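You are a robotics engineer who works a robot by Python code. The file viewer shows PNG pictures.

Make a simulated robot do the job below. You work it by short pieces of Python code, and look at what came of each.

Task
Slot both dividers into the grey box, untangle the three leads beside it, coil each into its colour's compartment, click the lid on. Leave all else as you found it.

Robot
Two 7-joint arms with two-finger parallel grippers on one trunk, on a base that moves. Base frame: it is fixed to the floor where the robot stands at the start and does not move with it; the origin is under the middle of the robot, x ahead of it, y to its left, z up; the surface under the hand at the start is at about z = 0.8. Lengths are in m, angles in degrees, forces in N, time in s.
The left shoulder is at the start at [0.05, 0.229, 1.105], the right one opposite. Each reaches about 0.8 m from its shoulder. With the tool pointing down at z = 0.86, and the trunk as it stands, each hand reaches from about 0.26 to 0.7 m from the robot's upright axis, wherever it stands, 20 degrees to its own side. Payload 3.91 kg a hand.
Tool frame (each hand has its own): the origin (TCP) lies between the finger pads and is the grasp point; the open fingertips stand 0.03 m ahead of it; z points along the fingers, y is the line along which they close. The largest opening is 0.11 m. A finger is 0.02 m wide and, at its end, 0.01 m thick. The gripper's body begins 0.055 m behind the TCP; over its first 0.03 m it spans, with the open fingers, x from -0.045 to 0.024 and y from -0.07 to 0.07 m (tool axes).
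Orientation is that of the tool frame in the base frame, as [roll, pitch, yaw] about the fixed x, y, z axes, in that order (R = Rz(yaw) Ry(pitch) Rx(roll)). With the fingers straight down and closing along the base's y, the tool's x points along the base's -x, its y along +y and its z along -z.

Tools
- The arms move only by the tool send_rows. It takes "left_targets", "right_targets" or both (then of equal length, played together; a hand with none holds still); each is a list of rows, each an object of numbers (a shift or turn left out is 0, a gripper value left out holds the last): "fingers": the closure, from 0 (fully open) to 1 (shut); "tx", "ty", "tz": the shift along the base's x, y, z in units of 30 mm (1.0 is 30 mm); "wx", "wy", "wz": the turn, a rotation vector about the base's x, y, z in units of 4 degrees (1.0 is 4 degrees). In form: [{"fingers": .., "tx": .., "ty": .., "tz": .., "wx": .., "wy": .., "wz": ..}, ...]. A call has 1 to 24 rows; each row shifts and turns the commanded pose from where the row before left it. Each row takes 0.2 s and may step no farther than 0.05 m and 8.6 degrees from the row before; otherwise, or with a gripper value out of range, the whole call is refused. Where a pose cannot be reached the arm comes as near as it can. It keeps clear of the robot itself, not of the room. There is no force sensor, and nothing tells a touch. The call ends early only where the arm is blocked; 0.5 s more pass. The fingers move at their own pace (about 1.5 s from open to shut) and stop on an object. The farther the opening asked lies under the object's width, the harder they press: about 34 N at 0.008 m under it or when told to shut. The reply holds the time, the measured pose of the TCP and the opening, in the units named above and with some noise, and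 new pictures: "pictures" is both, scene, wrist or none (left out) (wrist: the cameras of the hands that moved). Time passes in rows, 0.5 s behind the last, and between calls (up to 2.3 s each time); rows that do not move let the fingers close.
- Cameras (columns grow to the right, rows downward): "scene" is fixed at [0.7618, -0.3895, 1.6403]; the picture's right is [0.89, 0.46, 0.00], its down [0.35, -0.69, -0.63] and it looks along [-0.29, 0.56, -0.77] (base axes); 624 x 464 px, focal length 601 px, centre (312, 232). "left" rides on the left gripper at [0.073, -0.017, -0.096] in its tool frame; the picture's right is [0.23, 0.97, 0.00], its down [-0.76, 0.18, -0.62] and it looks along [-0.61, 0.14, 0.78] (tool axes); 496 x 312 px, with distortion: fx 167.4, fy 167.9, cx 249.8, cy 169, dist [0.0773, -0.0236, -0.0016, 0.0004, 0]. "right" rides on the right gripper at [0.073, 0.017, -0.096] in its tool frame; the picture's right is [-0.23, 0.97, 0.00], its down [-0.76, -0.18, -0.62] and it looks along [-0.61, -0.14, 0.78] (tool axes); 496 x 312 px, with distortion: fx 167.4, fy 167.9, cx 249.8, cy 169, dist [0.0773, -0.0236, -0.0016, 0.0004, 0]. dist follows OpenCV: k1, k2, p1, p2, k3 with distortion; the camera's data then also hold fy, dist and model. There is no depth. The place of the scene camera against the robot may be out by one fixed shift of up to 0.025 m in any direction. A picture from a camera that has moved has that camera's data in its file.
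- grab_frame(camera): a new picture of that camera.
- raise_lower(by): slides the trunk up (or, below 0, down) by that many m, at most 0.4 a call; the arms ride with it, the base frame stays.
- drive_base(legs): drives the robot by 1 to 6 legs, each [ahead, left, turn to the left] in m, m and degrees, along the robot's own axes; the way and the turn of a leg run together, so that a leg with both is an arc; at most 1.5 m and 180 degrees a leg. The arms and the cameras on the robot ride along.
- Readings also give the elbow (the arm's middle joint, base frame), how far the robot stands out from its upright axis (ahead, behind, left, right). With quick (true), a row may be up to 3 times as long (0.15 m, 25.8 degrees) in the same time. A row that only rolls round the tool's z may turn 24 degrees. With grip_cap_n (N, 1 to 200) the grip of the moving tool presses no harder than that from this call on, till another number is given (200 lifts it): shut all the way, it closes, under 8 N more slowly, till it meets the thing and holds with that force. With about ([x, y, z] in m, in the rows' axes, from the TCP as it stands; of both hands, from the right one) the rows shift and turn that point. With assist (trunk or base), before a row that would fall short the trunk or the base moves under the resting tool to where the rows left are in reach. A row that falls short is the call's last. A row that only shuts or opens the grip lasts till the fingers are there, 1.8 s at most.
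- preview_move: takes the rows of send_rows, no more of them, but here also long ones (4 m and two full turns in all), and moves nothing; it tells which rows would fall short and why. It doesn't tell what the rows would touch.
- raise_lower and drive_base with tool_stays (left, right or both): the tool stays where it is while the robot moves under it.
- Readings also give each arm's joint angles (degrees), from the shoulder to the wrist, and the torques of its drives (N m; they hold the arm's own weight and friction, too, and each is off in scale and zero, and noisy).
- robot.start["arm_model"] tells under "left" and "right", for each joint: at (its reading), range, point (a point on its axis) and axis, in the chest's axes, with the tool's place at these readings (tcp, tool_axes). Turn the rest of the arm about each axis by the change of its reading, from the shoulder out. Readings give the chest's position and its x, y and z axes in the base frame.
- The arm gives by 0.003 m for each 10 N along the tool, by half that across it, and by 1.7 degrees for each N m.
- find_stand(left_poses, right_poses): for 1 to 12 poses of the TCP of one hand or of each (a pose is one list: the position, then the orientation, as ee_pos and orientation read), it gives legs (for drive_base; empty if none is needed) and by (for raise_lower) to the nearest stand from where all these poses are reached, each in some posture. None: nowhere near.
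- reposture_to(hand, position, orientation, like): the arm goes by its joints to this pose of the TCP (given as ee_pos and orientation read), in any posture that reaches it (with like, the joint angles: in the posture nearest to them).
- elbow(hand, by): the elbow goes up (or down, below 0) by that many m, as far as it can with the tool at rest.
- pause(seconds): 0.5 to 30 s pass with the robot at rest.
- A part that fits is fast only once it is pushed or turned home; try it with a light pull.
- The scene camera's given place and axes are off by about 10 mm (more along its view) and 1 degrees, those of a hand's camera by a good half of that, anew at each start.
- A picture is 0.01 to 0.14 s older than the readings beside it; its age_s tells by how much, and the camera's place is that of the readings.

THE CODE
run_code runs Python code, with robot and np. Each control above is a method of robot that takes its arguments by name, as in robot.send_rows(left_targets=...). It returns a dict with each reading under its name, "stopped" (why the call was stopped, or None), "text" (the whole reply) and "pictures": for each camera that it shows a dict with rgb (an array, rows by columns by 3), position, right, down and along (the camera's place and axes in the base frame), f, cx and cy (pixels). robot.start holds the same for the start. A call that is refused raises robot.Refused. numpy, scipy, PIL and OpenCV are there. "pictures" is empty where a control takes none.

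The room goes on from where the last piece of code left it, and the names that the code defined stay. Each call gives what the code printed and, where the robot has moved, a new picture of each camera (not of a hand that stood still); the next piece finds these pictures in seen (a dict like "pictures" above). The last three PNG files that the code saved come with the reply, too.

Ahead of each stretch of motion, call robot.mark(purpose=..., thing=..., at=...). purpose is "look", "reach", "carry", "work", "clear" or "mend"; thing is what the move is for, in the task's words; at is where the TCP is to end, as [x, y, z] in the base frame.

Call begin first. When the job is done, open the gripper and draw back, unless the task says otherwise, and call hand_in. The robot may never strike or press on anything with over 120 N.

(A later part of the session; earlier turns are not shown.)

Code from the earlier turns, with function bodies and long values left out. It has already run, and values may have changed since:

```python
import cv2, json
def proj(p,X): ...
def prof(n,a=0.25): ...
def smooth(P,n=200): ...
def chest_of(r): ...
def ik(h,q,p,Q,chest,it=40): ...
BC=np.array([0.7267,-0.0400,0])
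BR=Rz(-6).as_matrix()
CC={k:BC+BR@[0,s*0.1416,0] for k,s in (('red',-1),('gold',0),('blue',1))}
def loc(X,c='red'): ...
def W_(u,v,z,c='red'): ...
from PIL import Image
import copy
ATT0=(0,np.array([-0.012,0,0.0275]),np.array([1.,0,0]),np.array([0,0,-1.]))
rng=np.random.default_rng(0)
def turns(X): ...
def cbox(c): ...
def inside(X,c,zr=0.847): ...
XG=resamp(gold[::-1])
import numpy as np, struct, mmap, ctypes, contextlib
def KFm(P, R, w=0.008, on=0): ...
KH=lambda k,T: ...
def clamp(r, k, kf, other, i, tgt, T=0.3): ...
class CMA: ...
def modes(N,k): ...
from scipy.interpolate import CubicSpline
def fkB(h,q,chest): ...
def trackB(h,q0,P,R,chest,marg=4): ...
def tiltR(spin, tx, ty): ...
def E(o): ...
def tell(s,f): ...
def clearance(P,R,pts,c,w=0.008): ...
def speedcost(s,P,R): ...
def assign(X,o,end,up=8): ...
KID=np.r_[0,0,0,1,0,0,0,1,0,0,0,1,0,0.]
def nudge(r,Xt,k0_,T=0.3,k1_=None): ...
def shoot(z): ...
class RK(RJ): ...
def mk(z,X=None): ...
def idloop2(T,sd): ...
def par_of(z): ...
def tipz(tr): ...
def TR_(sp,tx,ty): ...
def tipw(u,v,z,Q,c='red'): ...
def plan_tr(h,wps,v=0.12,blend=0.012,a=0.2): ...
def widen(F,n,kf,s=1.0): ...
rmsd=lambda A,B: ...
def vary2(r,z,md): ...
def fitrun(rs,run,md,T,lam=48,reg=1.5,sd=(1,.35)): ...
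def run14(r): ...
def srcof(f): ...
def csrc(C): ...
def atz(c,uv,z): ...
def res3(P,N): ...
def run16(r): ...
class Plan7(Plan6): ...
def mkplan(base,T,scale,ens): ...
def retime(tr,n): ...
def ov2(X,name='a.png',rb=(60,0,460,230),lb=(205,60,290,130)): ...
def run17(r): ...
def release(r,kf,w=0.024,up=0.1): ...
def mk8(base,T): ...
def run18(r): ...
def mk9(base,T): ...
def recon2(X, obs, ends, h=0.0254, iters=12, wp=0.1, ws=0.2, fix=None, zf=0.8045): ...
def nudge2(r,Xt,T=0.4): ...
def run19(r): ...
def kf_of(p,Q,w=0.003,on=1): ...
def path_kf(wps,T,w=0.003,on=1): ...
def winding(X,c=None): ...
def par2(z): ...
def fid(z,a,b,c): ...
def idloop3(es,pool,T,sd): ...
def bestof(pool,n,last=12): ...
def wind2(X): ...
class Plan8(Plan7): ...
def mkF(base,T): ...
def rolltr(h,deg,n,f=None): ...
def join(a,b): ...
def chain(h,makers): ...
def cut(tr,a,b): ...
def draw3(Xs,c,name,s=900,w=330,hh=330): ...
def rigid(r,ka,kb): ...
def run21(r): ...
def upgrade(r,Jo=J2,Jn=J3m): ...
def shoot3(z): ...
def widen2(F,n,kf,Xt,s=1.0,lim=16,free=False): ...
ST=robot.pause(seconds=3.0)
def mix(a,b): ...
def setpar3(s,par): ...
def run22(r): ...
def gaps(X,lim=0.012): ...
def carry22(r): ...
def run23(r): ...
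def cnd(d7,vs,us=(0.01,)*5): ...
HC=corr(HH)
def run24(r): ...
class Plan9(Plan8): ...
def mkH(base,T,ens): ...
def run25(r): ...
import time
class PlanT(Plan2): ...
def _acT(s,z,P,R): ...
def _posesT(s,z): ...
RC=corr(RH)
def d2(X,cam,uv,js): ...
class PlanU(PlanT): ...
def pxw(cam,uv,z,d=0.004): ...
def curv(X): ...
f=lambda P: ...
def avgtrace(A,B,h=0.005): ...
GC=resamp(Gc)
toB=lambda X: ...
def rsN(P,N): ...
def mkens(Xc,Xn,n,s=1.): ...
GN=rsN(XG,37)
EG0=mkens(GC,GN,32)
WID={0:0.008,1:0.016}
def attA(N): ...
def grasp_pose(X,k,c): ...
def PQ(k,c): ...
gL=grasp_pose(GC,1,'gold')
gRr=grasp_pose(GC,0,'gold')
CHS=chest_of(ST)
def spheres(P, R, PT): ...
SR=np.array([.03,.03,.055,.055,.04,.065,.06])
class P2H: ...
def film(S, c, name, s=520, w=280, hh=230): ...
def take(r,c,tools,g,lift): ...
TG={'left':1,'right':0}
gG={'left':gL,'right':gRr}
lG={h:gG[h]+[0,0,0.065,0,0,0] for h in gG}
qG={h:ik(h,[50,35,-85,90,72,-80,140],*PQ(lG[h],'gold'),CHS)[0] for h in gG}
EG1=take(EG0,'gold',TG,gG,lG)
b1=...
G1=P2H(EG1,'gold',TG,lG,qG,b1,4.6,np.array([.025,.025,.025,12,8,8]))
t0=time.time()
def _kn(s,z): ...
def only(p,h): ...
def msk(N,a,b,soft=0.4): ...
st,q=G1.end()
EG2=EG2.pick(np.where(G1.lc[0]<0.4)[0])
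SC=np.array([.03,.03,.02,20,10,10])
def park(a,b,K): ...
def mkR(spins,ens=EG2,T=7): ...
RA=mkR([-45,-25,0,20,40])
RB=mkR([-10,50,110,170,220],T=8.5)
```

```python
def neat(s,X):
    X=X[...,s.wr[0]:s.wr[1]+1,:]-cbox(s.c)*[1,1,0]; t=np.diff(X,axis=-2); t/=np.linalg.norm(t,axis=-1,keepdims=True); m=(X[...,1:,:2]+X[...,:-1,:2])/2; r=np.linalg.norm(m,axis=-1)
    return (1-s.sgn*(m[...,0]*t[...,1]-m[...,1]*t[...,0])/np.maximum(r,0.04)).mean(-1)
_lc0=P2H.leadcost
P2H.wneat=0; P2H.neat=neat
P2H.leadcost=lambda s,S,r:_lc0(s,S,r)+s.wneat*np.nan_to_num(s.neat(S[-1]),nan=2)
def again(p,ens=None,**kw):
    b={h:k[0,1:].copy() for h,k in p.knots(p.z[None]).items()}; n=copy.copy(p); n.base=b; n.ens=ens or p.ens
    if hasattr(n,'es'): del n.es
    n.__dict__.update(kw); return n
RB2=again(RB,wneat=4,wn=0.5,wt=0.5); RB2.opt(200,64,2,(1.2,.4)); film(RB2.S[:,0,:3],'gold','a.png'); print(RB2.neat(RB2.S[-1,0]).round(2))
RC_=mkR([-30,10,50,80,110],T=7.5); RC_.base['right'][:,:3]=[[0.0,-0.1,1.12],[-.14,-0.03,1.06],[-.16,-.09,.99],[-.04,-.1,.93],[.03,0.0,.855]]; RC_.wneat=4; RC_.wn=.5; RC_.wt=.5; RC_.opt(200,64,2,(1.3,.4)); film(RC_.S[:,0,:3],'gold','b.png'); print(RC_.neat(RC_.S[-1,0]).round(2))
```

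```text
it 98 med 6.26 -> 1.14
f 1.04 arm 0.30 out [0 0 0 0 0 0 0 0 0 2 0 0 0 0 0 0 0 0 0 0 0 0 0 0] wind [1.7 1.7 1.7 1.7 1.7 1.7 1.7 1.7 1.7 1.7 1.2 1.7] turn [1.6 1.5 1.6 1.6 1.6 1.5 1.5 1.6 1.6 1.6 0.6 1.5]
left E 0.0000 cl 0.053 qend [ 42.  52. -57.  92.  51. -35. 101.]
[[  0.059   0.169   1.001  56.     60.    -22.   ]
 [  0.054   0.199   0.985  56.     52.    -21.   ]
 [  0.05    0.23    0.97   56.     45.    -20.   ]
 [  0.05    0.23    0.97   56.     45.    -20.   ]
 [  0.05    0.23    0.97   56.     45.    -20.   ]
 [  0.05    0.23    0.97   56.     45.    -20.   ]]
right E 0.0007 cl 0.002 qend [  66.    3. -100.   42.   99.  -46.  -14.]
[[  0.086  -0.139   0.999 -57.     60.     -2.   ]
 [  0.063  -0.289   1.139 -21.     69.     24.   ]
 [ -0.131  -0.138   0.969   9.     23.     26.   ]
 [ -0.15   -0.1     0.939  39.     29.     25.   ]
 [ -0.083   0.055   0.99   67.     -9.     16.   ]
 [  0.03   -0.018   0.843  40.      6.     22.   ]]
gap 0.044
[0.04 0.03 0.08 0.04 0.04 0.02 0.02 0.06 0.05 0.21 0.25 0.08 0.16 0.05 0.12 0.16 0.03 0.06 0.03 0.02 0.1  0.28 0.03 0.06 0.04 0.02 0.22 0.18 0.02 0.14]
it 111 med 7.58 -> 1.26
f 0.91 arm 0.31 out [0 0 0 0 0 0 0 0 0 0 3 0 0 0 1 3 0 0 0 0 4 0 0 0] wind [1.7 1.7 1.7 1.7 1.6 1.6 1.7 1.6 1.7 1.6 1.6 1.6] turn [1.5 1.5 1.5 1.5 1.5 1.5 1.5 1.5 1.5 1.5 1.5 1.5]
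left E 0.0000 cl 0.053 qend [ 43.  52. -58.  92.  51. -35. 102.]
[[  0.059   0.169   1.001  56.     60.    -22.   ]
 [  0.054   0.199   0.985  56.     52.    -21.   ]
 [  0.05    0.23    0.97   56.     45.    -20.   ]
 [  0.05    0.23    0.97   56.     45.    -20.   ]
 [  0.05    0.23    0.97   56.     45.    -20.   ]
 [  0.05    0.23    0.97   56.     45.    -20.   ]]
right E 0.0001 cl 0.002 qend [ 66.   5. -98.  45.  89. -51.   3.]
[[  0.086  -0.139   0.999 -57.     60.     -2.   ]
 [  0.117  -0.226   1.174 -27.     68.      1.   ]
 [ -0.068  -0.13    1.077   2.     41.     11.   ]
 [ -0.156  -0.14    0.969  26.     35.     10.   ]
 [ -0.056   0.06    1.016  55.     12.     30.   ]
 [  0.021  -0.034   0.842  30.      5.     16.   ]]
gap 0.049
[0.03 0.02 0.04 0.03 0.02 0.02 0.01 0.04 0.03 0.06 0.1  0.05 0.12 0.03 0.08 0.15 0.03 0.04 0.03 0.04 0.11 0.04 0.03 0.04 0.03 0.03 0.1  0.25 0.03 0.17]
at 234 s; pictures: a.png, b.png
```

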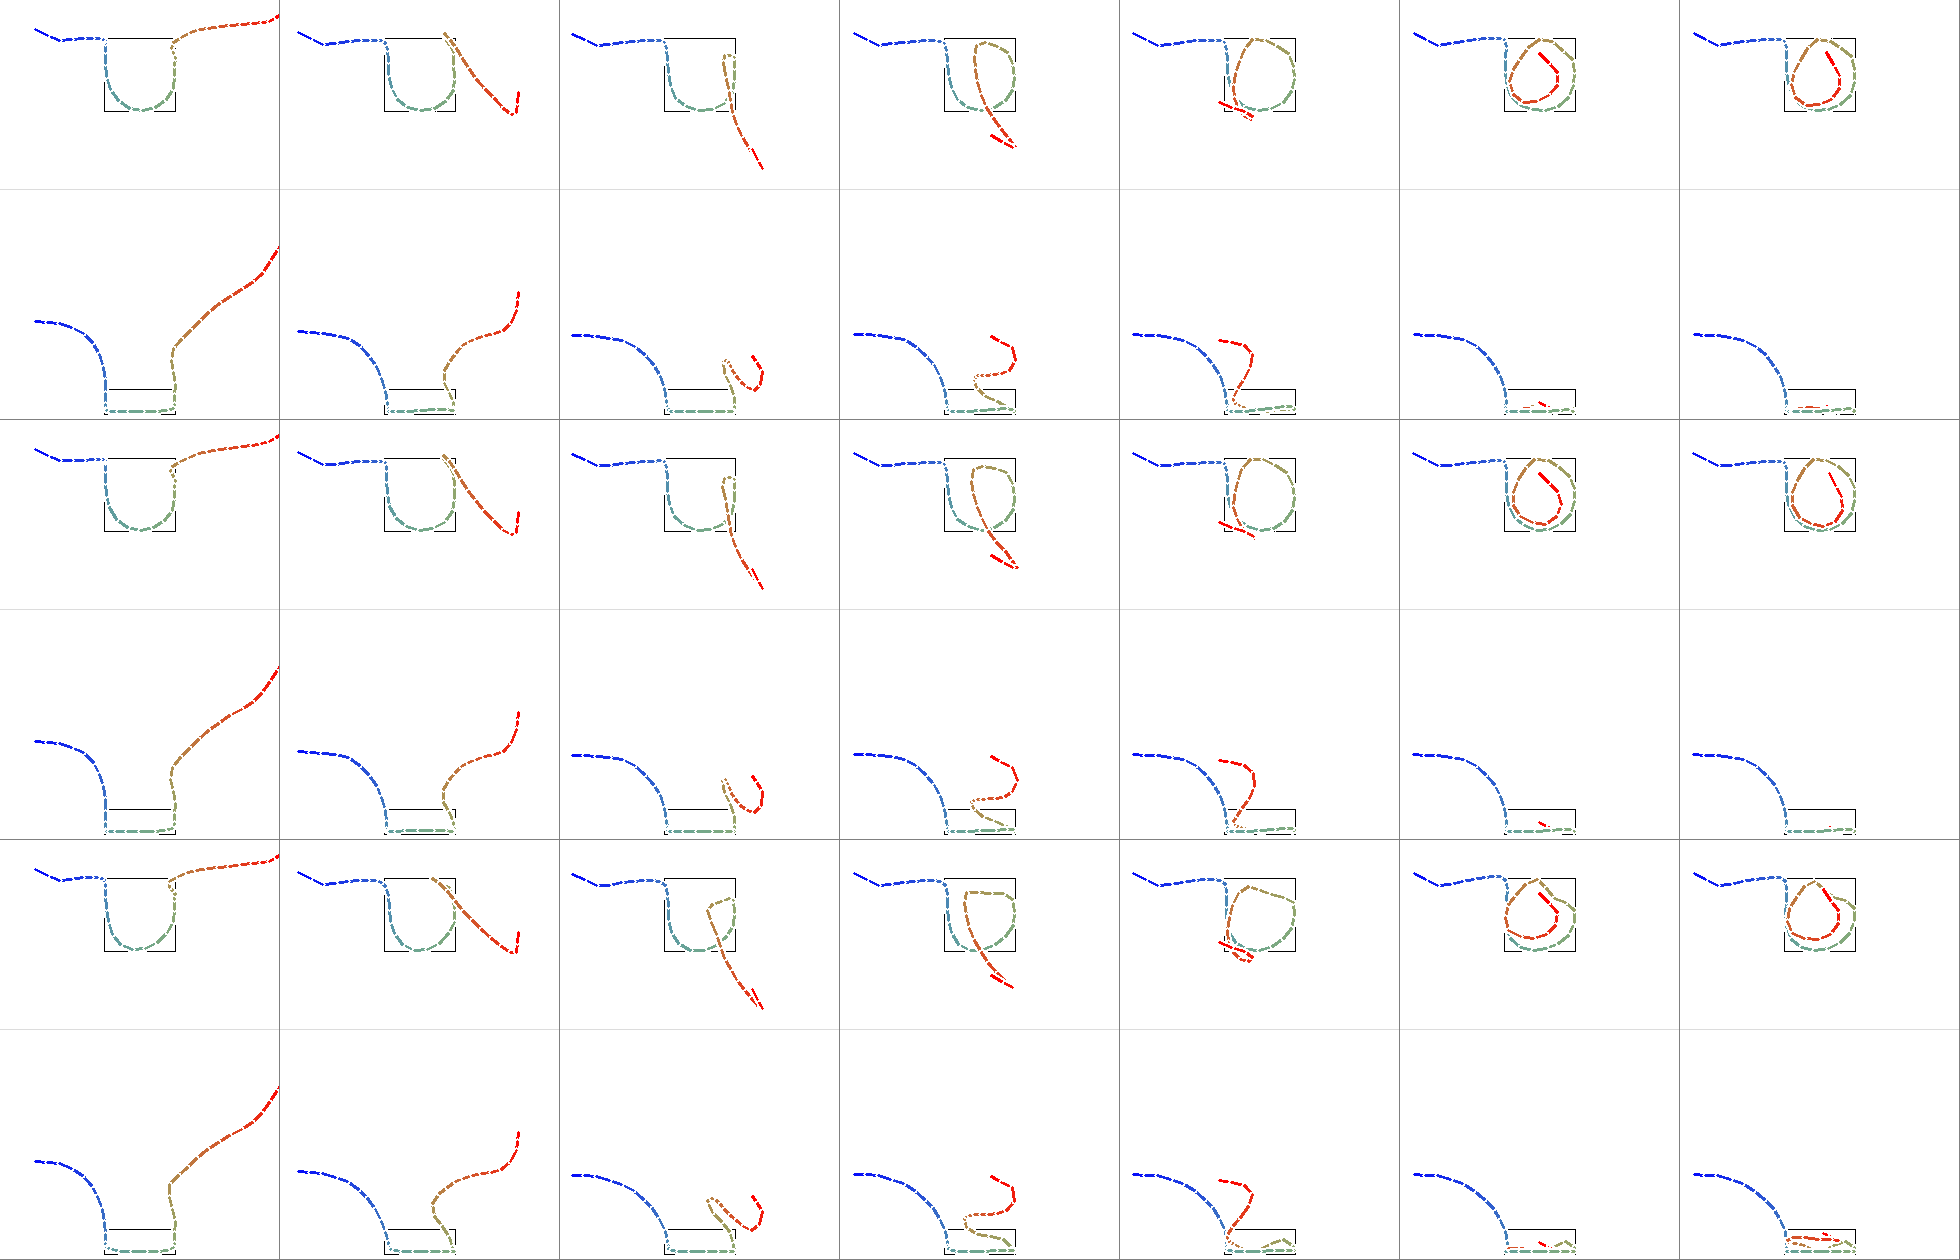

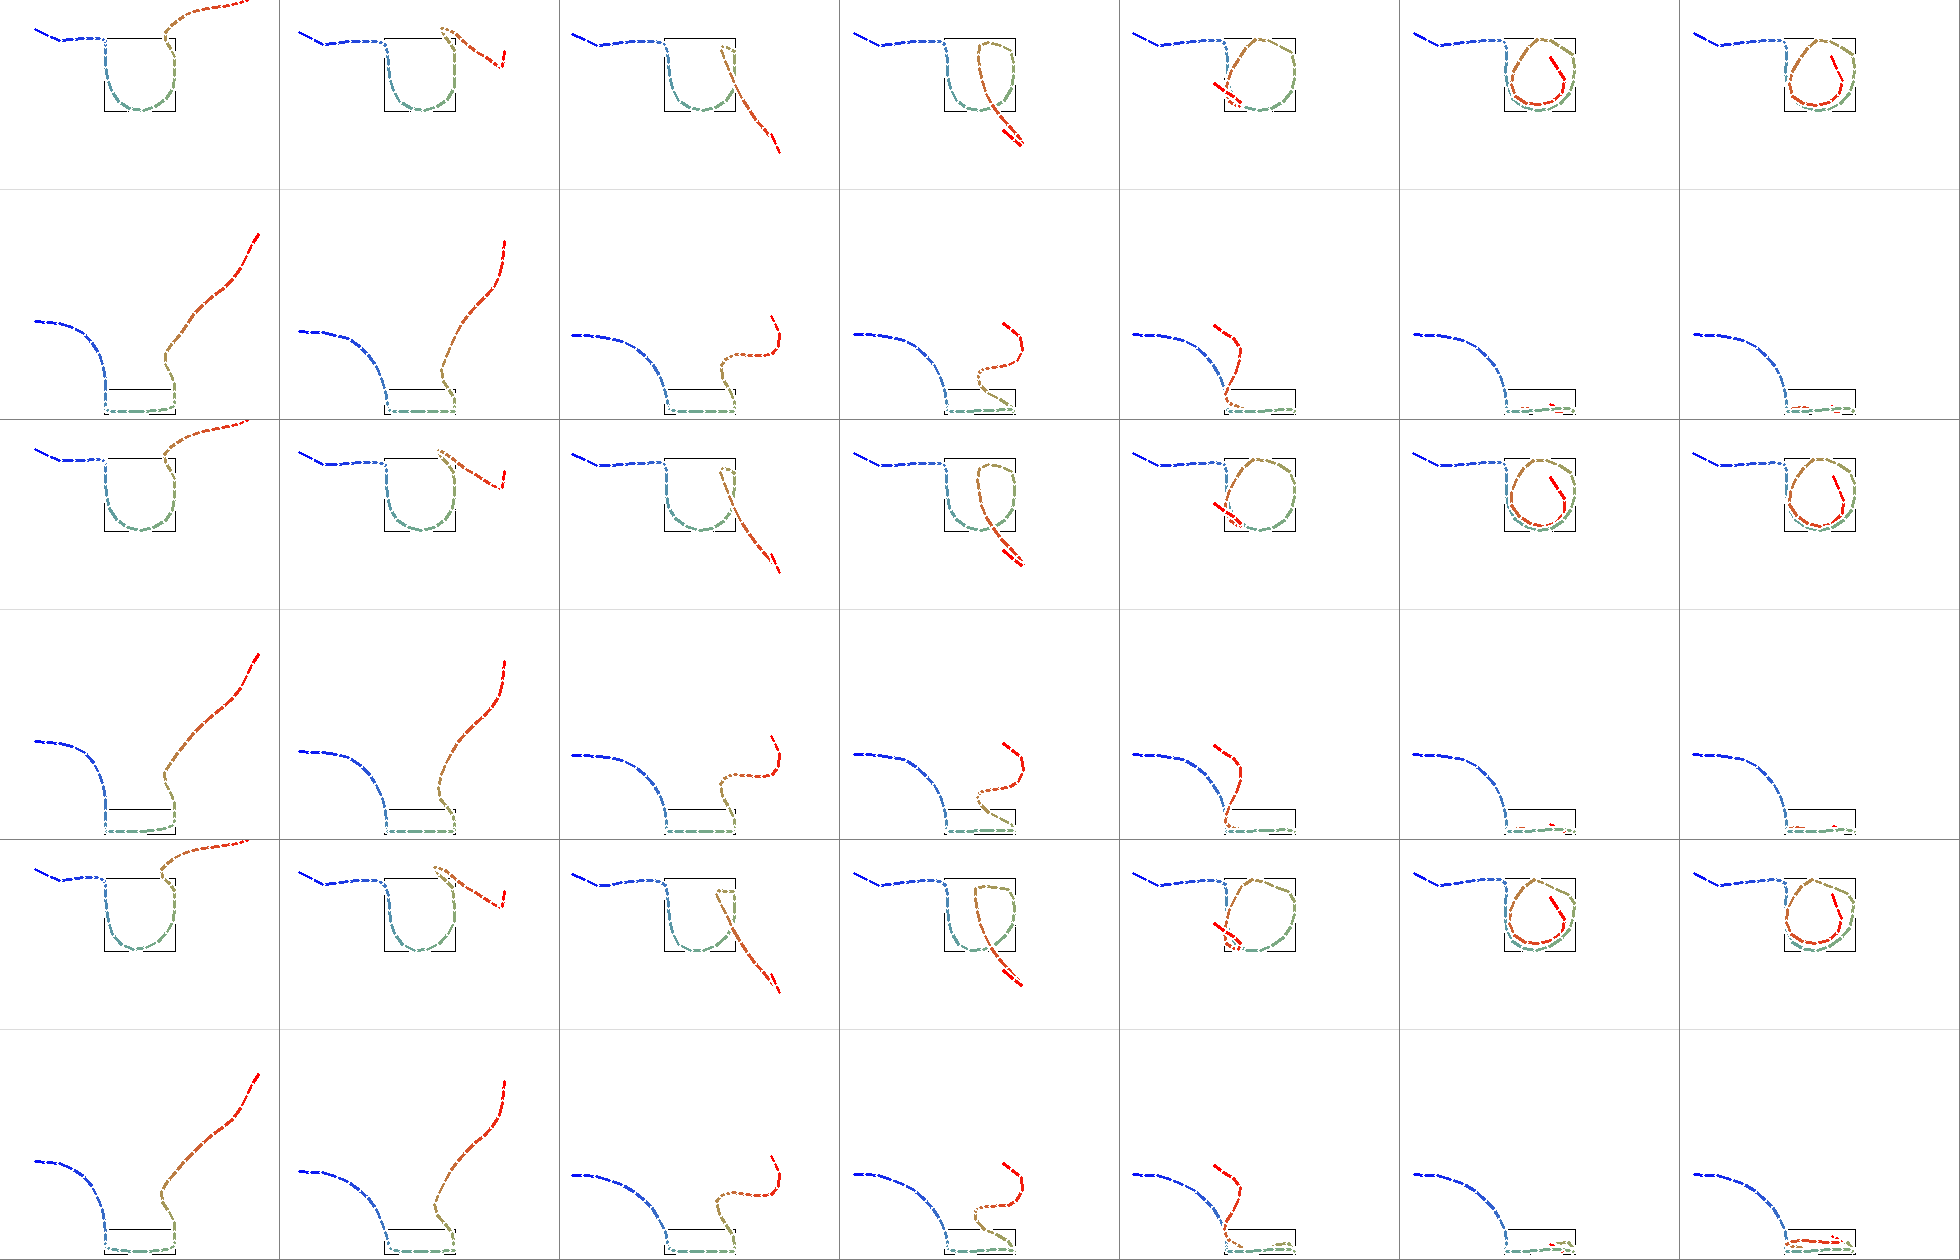

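```python
MOUNT={}
for h,c in (('left',HC),('right',RC)):
    p=np.array(ST[h+'_ee_pos']); Q=E(ST[h+'_orientation']); MOUNT[h]=(c,Q.inv().apply(c['position']-p),[Q.inv().apply(c[k]) for k in ('right','down','along')])
def cam_of(h,p,Q):
    c,o,ax=MOUNT[h]; c=dict(c); c['position']=p+Q.apply(o)
    for k,a in zip(('right','down','along'),ax): c[k]=Q.apply(a)
    return c
def sees(h,k,c): return proj(cam_of(h,*PQ(np.array(k,float),c)),np.array([W_(a,b,z,c) for a,b,z in ((.06,.06,.81),(.06,-.06,.81),(-.06,-.06,.81),(-.06,.06,.81))])).round().astype(int).tolist()
for k in ([0.05,.23,.97,56,45,-20],[0.02,.2,1.0,-15,0,-25],[0.04,.2,1.0,0,0,-20],[0.04,.2,1.0,10,-10,-20],[0.04,.19,1.0,-30,10,-10]): print(k,sees('left',k,'gold'))
b1={'left':np.array([[-0.01,.24,1.07,70,10,-14],[0.04,.22,1.12,35,15,-18],[0.04,.19,1.0,0,0,-20]]),'right':np.array([[-.119,-.3,1.08,-76,11,-1],[-0.01,-.26,1.17,-60,40,0],[0.09,-.22,1.14,-35,62,8]])}
G1=P2H(EG1,'gold',TG,lG,qG,b1,5.0,np.array([[.02,.02,.02,10,8,8]]*2+[[.006,.006,.006,2,1.5,2]])); G1.mask=msk(37,18,25); G1.wr=(17,26); G1.wmin=.55; G1.wneat=2
G1.show(); film(G1.S[:,0,:3],'gold','a.png'); G1.opt(70,64,2); film(G1.S[:,0,:3],'gold','b.png'); print(sees('left',G1.end()[0]['left'],'gold'),G1.lc.round(1))
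```

```text
[0.05, 0.23, 0.97, 56, 45, -20] [[350, -60], [-1000, -1000], [-1000, -1000], [-1000, -1000]]
[0.02, 0.2, 1.0, -15, 0, -25] [[224, 109], [175, 96], [157, 17], [221, 23]]
[0.04, 0.2, 1.0, 0, 0, -20] [[210, 87], [149, 56], [146, -48], [226, -12]]
[0.04, 0.2, 1.0, 10, -10, -20] [[201, 99], [142, 60], [162, -27], [232, 21]]
[0.04, 0.19, 1.0, -30, 10, -10] [[193, 93], [134, 101], [66, 12], [143, -14]]
f 4.41 arm 0.32 out [8 8 8 8 8 8 8 8 8 8 8 8 8 8 8 8 8 8 8 8 8 8 8 8] wind [0.3 0.3 0.3 0.3 0.3 0.3 0.3 0.3 0.2 0.3 0.3 0.3] turn [0.3 0.2 0.3 0.2 0.2 0.2 0.2 0.2 0.3 0.2 0.2 0.2]
left E 0.0088 cl 0.008 qend [ 66.  34. -64.  64.  85. -83.  30.]
[[ -0.117   0.158   0.894 107.      0.      0.   ]
 [ -0.01    0.24    1.07   70.     10.    -14.   ]
 [  0.04    0.22    1.12   35.     15.    -18.   ]
 [  0.04    0.19    1.      0.      0.    -20.   ]]
right E 0.0001 cl 0.015 qend [ 73.  47. -78. 102.  26. -54. 100.]
[[  -0.196   -0.262    0.894 -102.       0.       0.   ]
 [  -0.119   -0.3      1.08   -76.      11.      -1.   ]
 [  -0.01    -0.26     1.17   -60.      40.       0.   ]
 [   0.09    -0.22     1.14   -35.      62.       8.   ]]
gap 0.207
it 56 med 4.46 -> 0.88
f 0.88 arm 0.44 out [0 0 0 0 0 0 0 0 0 0 0 0 0 0 0 0 0 0 0 0 0 0 0 0] wind [0.5 0.5 0.5 0.5 0.5 0.5 0.5 0.5 0.5 0.5 0.5 0.5] turn [0.4 0.4 0.4 0.4 0.4 0.4 0.4 0.3 0.4 0.3 0.4 0.4]
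left E 0.0089 cl 0.008 qend [ 81.  35. -92.  63.  91. -78.  44.]
[[ -0.117   0.158   0.894 107.      0.      0.   ]
 [ -0.046   0.259   1.063  59.      6.      3.   ]
 [ -0.007   0.405   1.132  25.    -10.     14.   ]
 [  0.041   0.218   0.994   9.     -1.     -5.   ]]
right E 0.0001 cl 0.010 qend [ 66.  39. -73.  96.  16. -58. 102.]
[[  -0.196   -0.262    0.894 -102.       0.       0.   ]
 [  -0.07    -0.355    1.107  -73.      29.       5.   ]
 [   0.142   -0.426    1.181  -44.      38.     -17.   ]
 [   0.109   -0.193    1.113  -38.      64.       4.   ]]
gap 0.206
[[154, 55], [55, -3], [-1000, -1000], [173, -72]] [[0.2 0.3 1.3 0.3 0.2 0.3 0.3 0.4 0.3 0.6 0.3 0.3 0.3 1.  0.5 0.3 0.3 0.3 0.3 0.3 0.2 0.3 0.3 0.3 0.2 0.2 0.3 3.3 0.4 0.2 0.3 0.4]]
at 234 s; pictures: a.png, b.png
```

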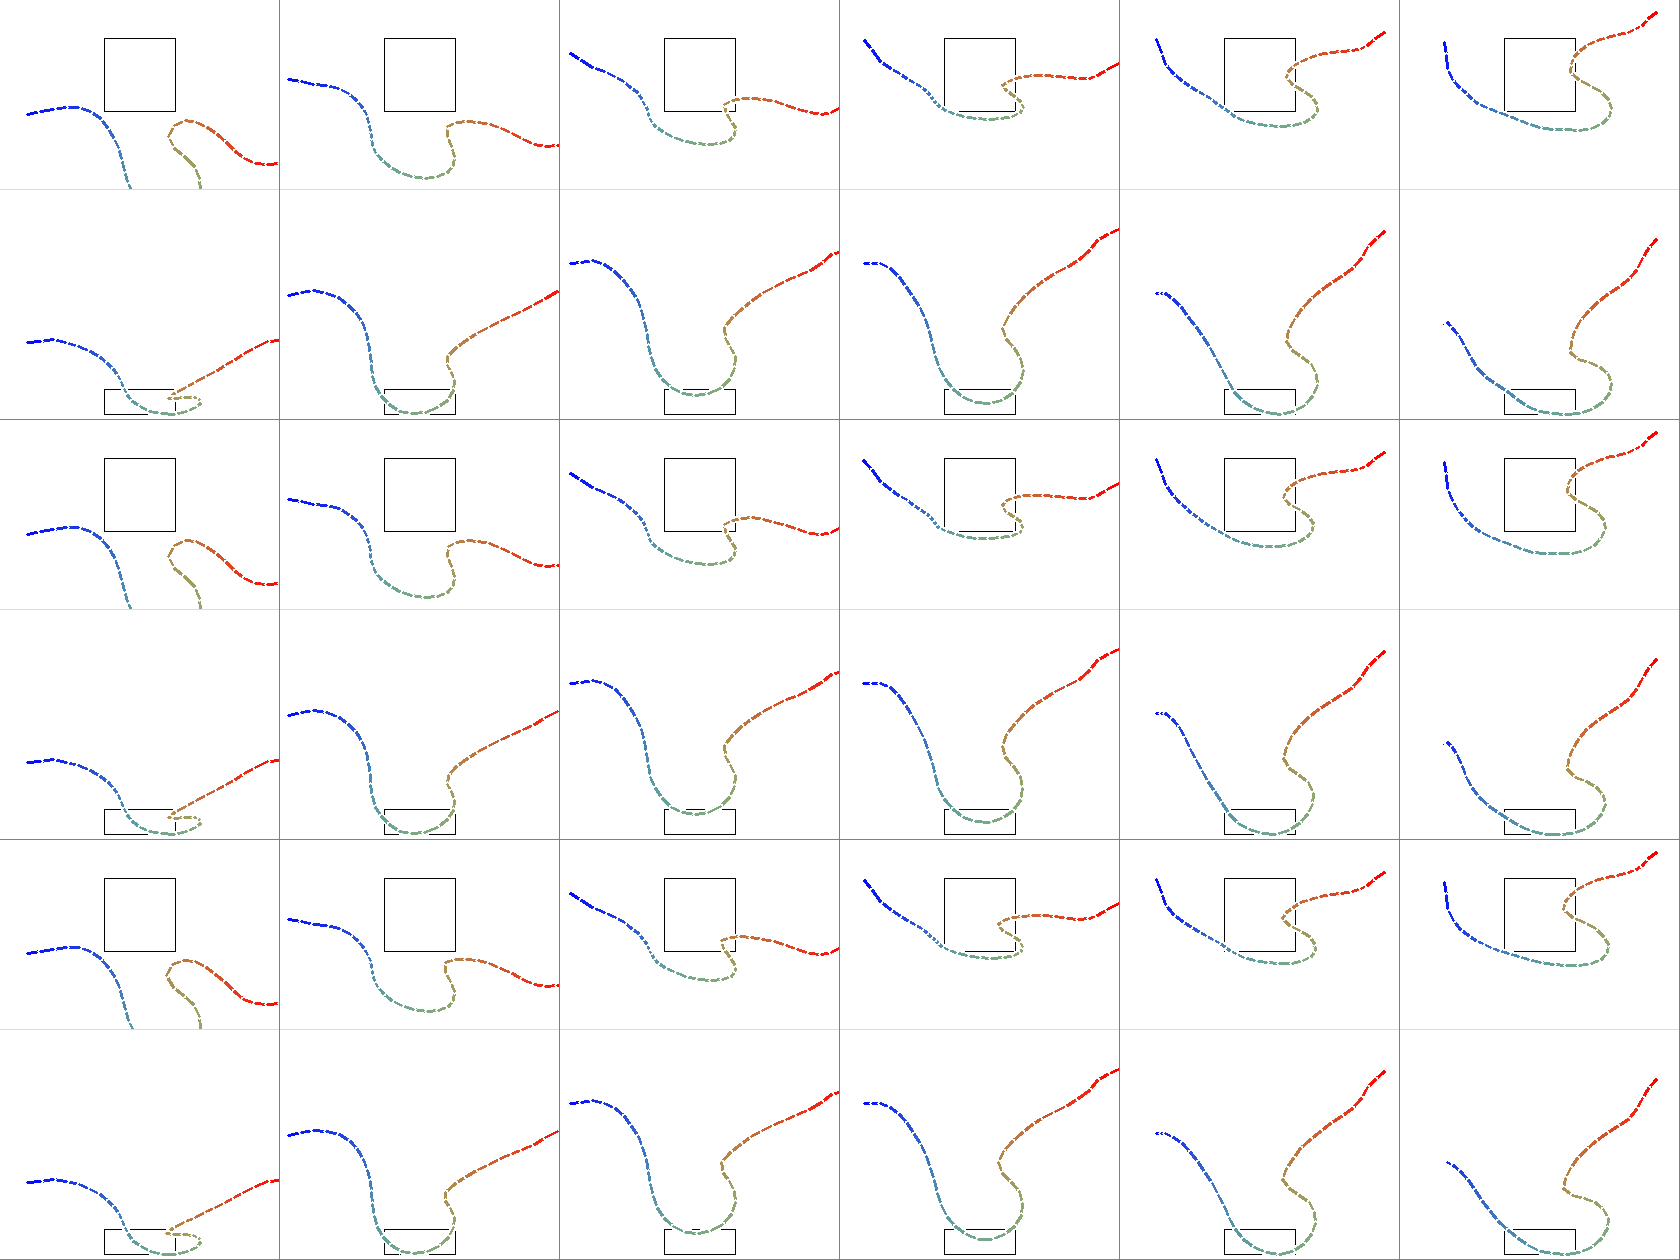

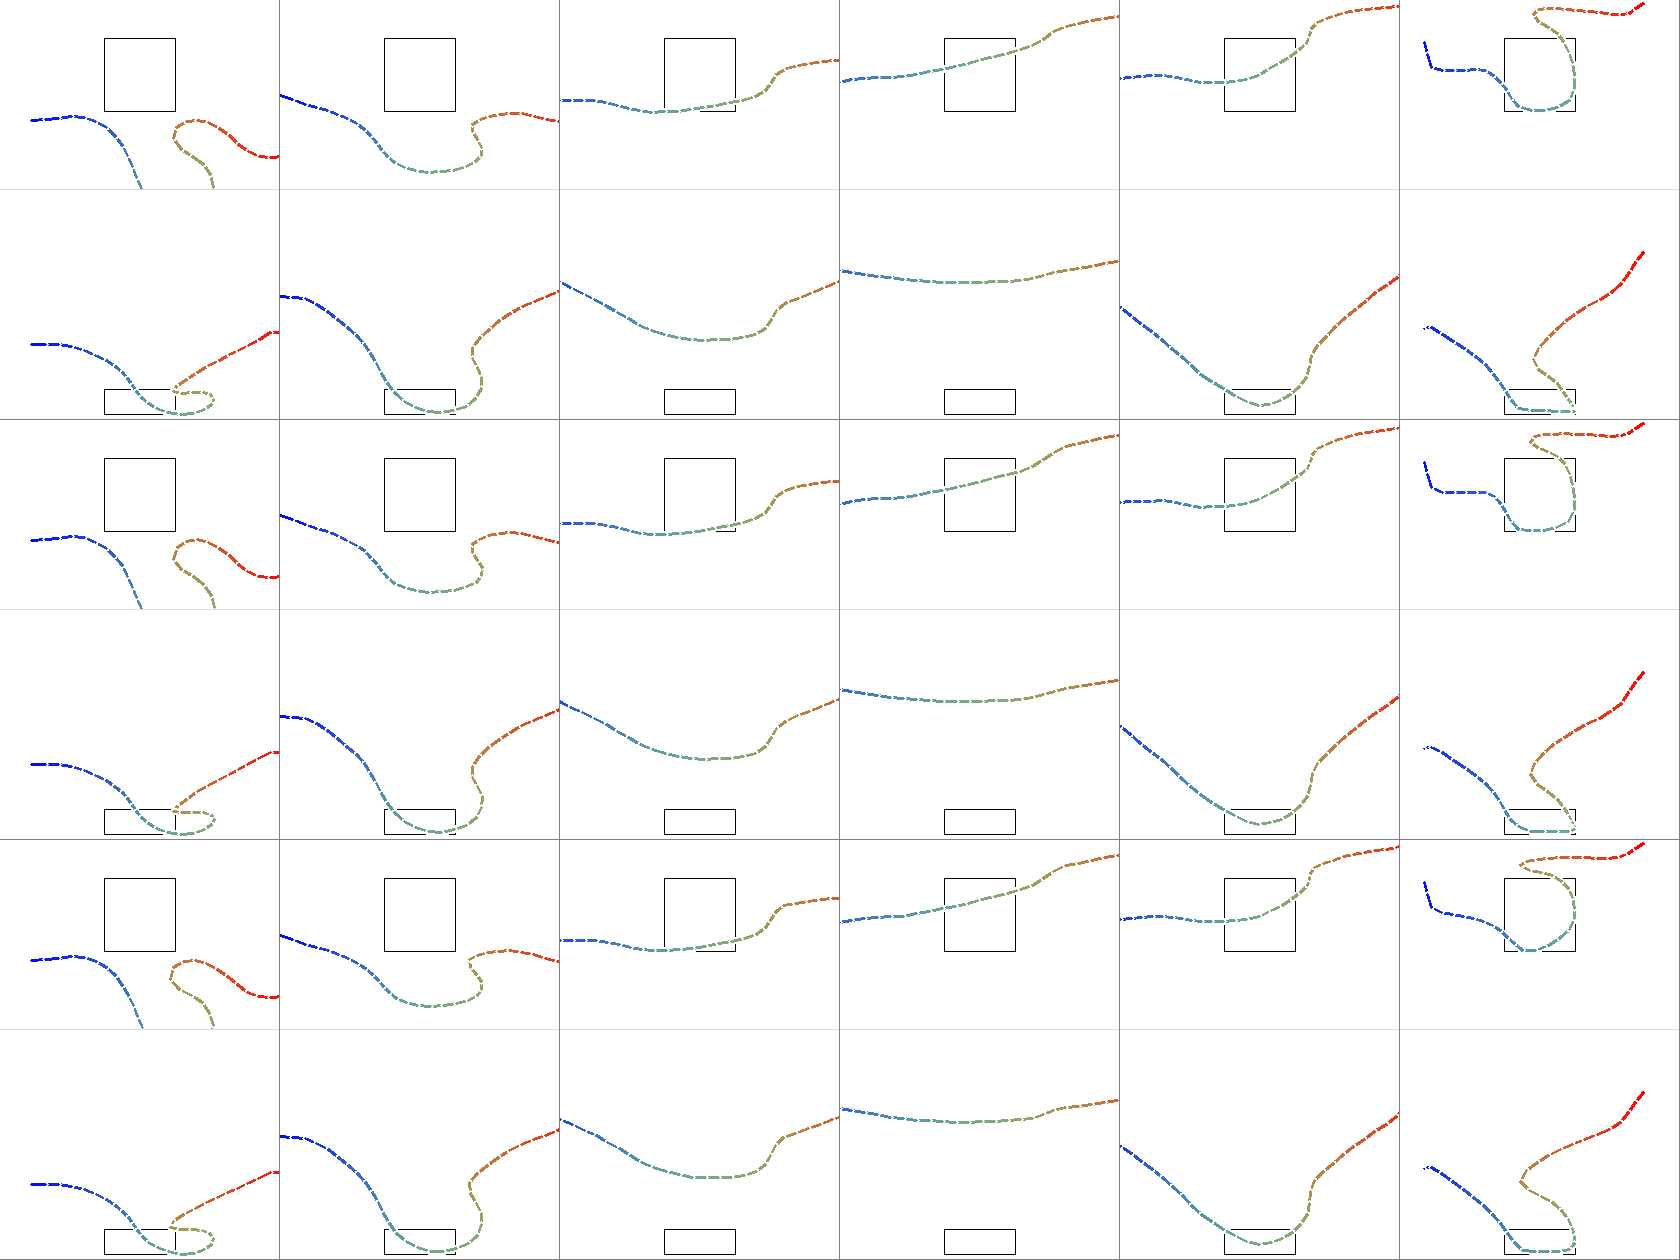

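```python
_ac0=P2H.armcost
def _ac1(s,PR):
    f=_ac0(s,PR); Pp={h:(PR[h][0] if h in PR else PQ(s.start[h],s.c)[0]) for h in s.tools}
    if len(Pp)==2: f=f+10*np.maximum(0,np.linalg.norm(Pp['left']-Pp['right'],axis=-1)-s.dmax).max(-1)
    return f
P2H.dmax=0.62; P2H.armcost=_ac1
b1={'left':np.array([[-0.0,.25,1.075,73,13,-16],[0.043,.25,1.145,70,45,-14],[0.06,.17,1.0,52,58,-22]]),'right':np.array([[-.119,-.3,1.08,-76,11,-1],[-0.02,-.28,1.16,-68,34,-3],[0.10,-.21,1.12,-42,63,0]])}
G1=P2H(EG1,'gold',TG,lG,qG,b1,4.8,np.array([[.012,.012,.012,6,5,5]]*2+[[.008,.008,.008,4,3,3]])); G1.mask=msk(37,18,25); G1.wr=(17,26); G1.wmin=.55; G1.wneat=2
G1.show(); G1.opt(45,64,2); film(G1.S[:,0,:3],'gold','a.png'); print(G1.lc.round(1))
st,q=G1.end(); EG2=G1.held.pick(np.where(G1.lc[0]<1)[0])
def mk2(ens,st,q,bR,pk,T):
    K=len(bR); p=only(P2H(ens,'gold',TG,st,q,{'left':st['left']+(np.array(pk)-st['left'])*np.clip(np.arange(1,K+1)/(K*.6),0,1)[:,None],'right':np.array(bR,float)},T,np.array([.02,.02,.015,12,7,7]),'right'),'right'); p.mask=msk(37,0,24); p.wr=(0,25); p.wmin=1.55; p.wt=.5; p.tmin=1.45; p.wtop=8; p.wneat=4; p.wn=.5; return p
G2=mk2(EG2,st,q,[[-.04,-.16,1.09,-5,42,11],[-.156,-.13,.97,28,32,12],[-.06,.045,1.0,55,10,25],[.023,-.03,.843,32,5,16]],[0.03,.19,1.01,-15,10,-28],6.6)
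G2.show(); G2.opt(110,64,2); film(G2.S[:,0,:3],'gold','b.png'); print(G2.lc.round(1), sees('left',G2.end()[0]['left'],'gold'))
```

```text
f 4.30 arm 0.33 out [1 1 1 1 2 2 2 1 1 1 1 1 1 1 1 1 1 0 1 1 1 2 0 1] wind [-0.3 -0.2 -0.2 -0.3 -0.2 -0.2 -0.2  0.  -0.3 -0.2 -0.2 -0.2] turn [0.6 0.6 0.6 0.5 0.5 0.5 0.5 0.5 0.6 0.5 0.5 0.5]
left E 0.0083 cl 0.015 qend [ 38.  45. -54.  97.  23. -33. 117.]
[[ -0.117   0.158   0.894 107.      0.      0.   ]
 [  0.      0.25    1.075  73.     13.    -16.   ]
 [  0.043   0.25    1.145  70.     45.    -14.   ]
 [  0.06    0.17    1.     52.     58.    -22.   ]]
right E 0.0001 cl 0.015 qend [ 73.  42. -81.  99.  19. -60. 110.]
[[  -0.196   -0.262    0.894 -102.       0.       0.   ]
 [  -0.119   -0.3      1.08   -76.      11.      -1.   ]
 [  -0.02    -0.28     1.16   -68.      34.      -3.   ]
 [   0.1     -0.21     1.12   -42.      63.       0.   ]]
gap 0.207
it 44 med 3.53 -> 0.88
f 0.61 arm 0.35 out [0 0 0 0 0 0 0 0 0 1 0 0 0 0 0 0 0 0 0 0 0 0 0 0] wind [0.5 0.5 0.3 0.6 0.5 0.5 0.5 0.5 0.5 0.  0.5 0.6] turn [0.5 0.5 0.6 0.5 0.5 0.5 0.5 0.5 0.5 0.6 0.5 0.5]
left E 0.0080 cl 0.016 qend [ 40.  46. -59.  91.  27. -25. 108.]
[[ -0.117   0.158   0.894 107.      0.      0.   ]
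 [  0.019   0.264   1.086  68.      8.    -13.   ]
 [  0.049   0.275   1.136  73.     40.    -11.   ]
 [  0.066   0.175   0.974  43.     57.    -25.   ]]
right E 0.0001 cl 0.014 qend [ 65.  34. -83.  89.   6. -51. 115.]
[[  -0.196   -0.262    0.894 -102.       0.       0.   ]
 [  -0.115   -0.3      1.053  -62.       9.      -1.   ]
 [   0.006   -0.299    1.137  -50.      26.     -10.   ]
 [   0.116   -0.172    1.042  -38.      65.       4.   ]]
gap 0.204
[[0.  0.  2.8 0.  0.  0.  0.  0.  0.  3.1 0.  0.  0.  0.  0.  0.  0.  0.  0.  0.  0.  0.1 0.  0.  0.  0.  0.  0.  0.  0.  0.  1.4]]
f 3.55 arm 0.22 out [2 4 3 4 3 2 0 0 0 6 6 3 6 0 5 0 4 7 6 5 0 7 4 3] wind [1.7 1.7 1.4 1.7 1.7 1.7 1.7 1.7 1.7 0.9 0.7 1.7] turn [1.6 1.6 1.5 1.6 1.6 0.6 1.5 1.6 1.5 1.5 1.5 1.5]
left E 0.0001 cl 0.045 qend [ 70.  46. -78.  77.  98. -63.  15.]
[[  0.066   0.175   0.974  43.     57.    -25.   ]
 [  0.051   0.181   0.989  19.     37.    -26.   ]
 [  0.036   0.188   1.004  -5.     18.    -28.   ]
 [  0.03    0.19    1.01  -15.     10.    -28.   ]
 [  0.03    0.19    1.01  -15.     10.    -28.   ]]
right E 0.0001 cl 0.001 qend [ 64.   4. -94.  43.  85. -54.   0.]
[[  0.116  -0.172   1.042 -38.     65.      4.   ]
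 [ -0.04   -0.16    1.09   -5.     42.     11.   ]
 [ -0.156  -0.13    0.97   28.     32.     12.   ]
 [ -0.06    0.045   1.     55.     10.     25.   ]
 [  0.023  -0.03    0.843  32.      5.     16.   ]]
gap 0.059
it 66 med 3.36 -> 1.27
f 1.08 arm 0.26 out [0 0 0 0 0 0 4 0 0 0 0 0 0 0 0 0 0 0 0 0 0 0 0 0] wind [1.6 1.6 1.6 1.6 1.6 1.6 1.6 1.6 1.7 1.6 1.5 1.6] turn [1.6 1.5 1.6 1.6 1.5 1.5 1.5 1.5 1.6 1.5 1.5 1.5]
left E 0.0001 cl 0.045 qend [ 70.  46. -78.  77.  98. -63.  15.]
[[  0.066   0.175   0.974  43.     57.    -25.   ]
 [  0.051   0.181   0.989  19.     37.    -26.   ]
 [  0.036   0.188   1.004  -5.     18.    -28.   ]
 [  0.03    0.19    1.01  -15.     10.    -28.   ]
 [  0.03    0.19    1.01  -15.     10.    -28.   ]]
right E 0.0002 cl 0.003 qend [  68.   10. -107.   62.   68.  -41.   21.]
[[  0.116  -0.172   1.042 -38.     65.      4.   ]
 [  0.051  -0.297   1.141   6.     50.     19.   ]
 [ -0.136  -0.093   1.023  43.     30.     14.   ]
 [ -0.076   0.052   1.024  66.     11.     42.   ]
 [  0.013  -0.035   0.844  38.     18.     14.   ]]
gap 0.079
[[1.  0.2 0.7 1.  0.4 0.2 2.5 0.3 0.3 0.9 1.5 0.5 0.3 0.2 0.2 2.7 0.3 0.2 0.4 0.4 1.4 0.5 0.2 0.2 0.4 0.3 3.  3.7 0.4]] [[239, 80], [186, 66], [163, -33], [236, -29]]
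at 234 s; pictures: a.png, b.png
```

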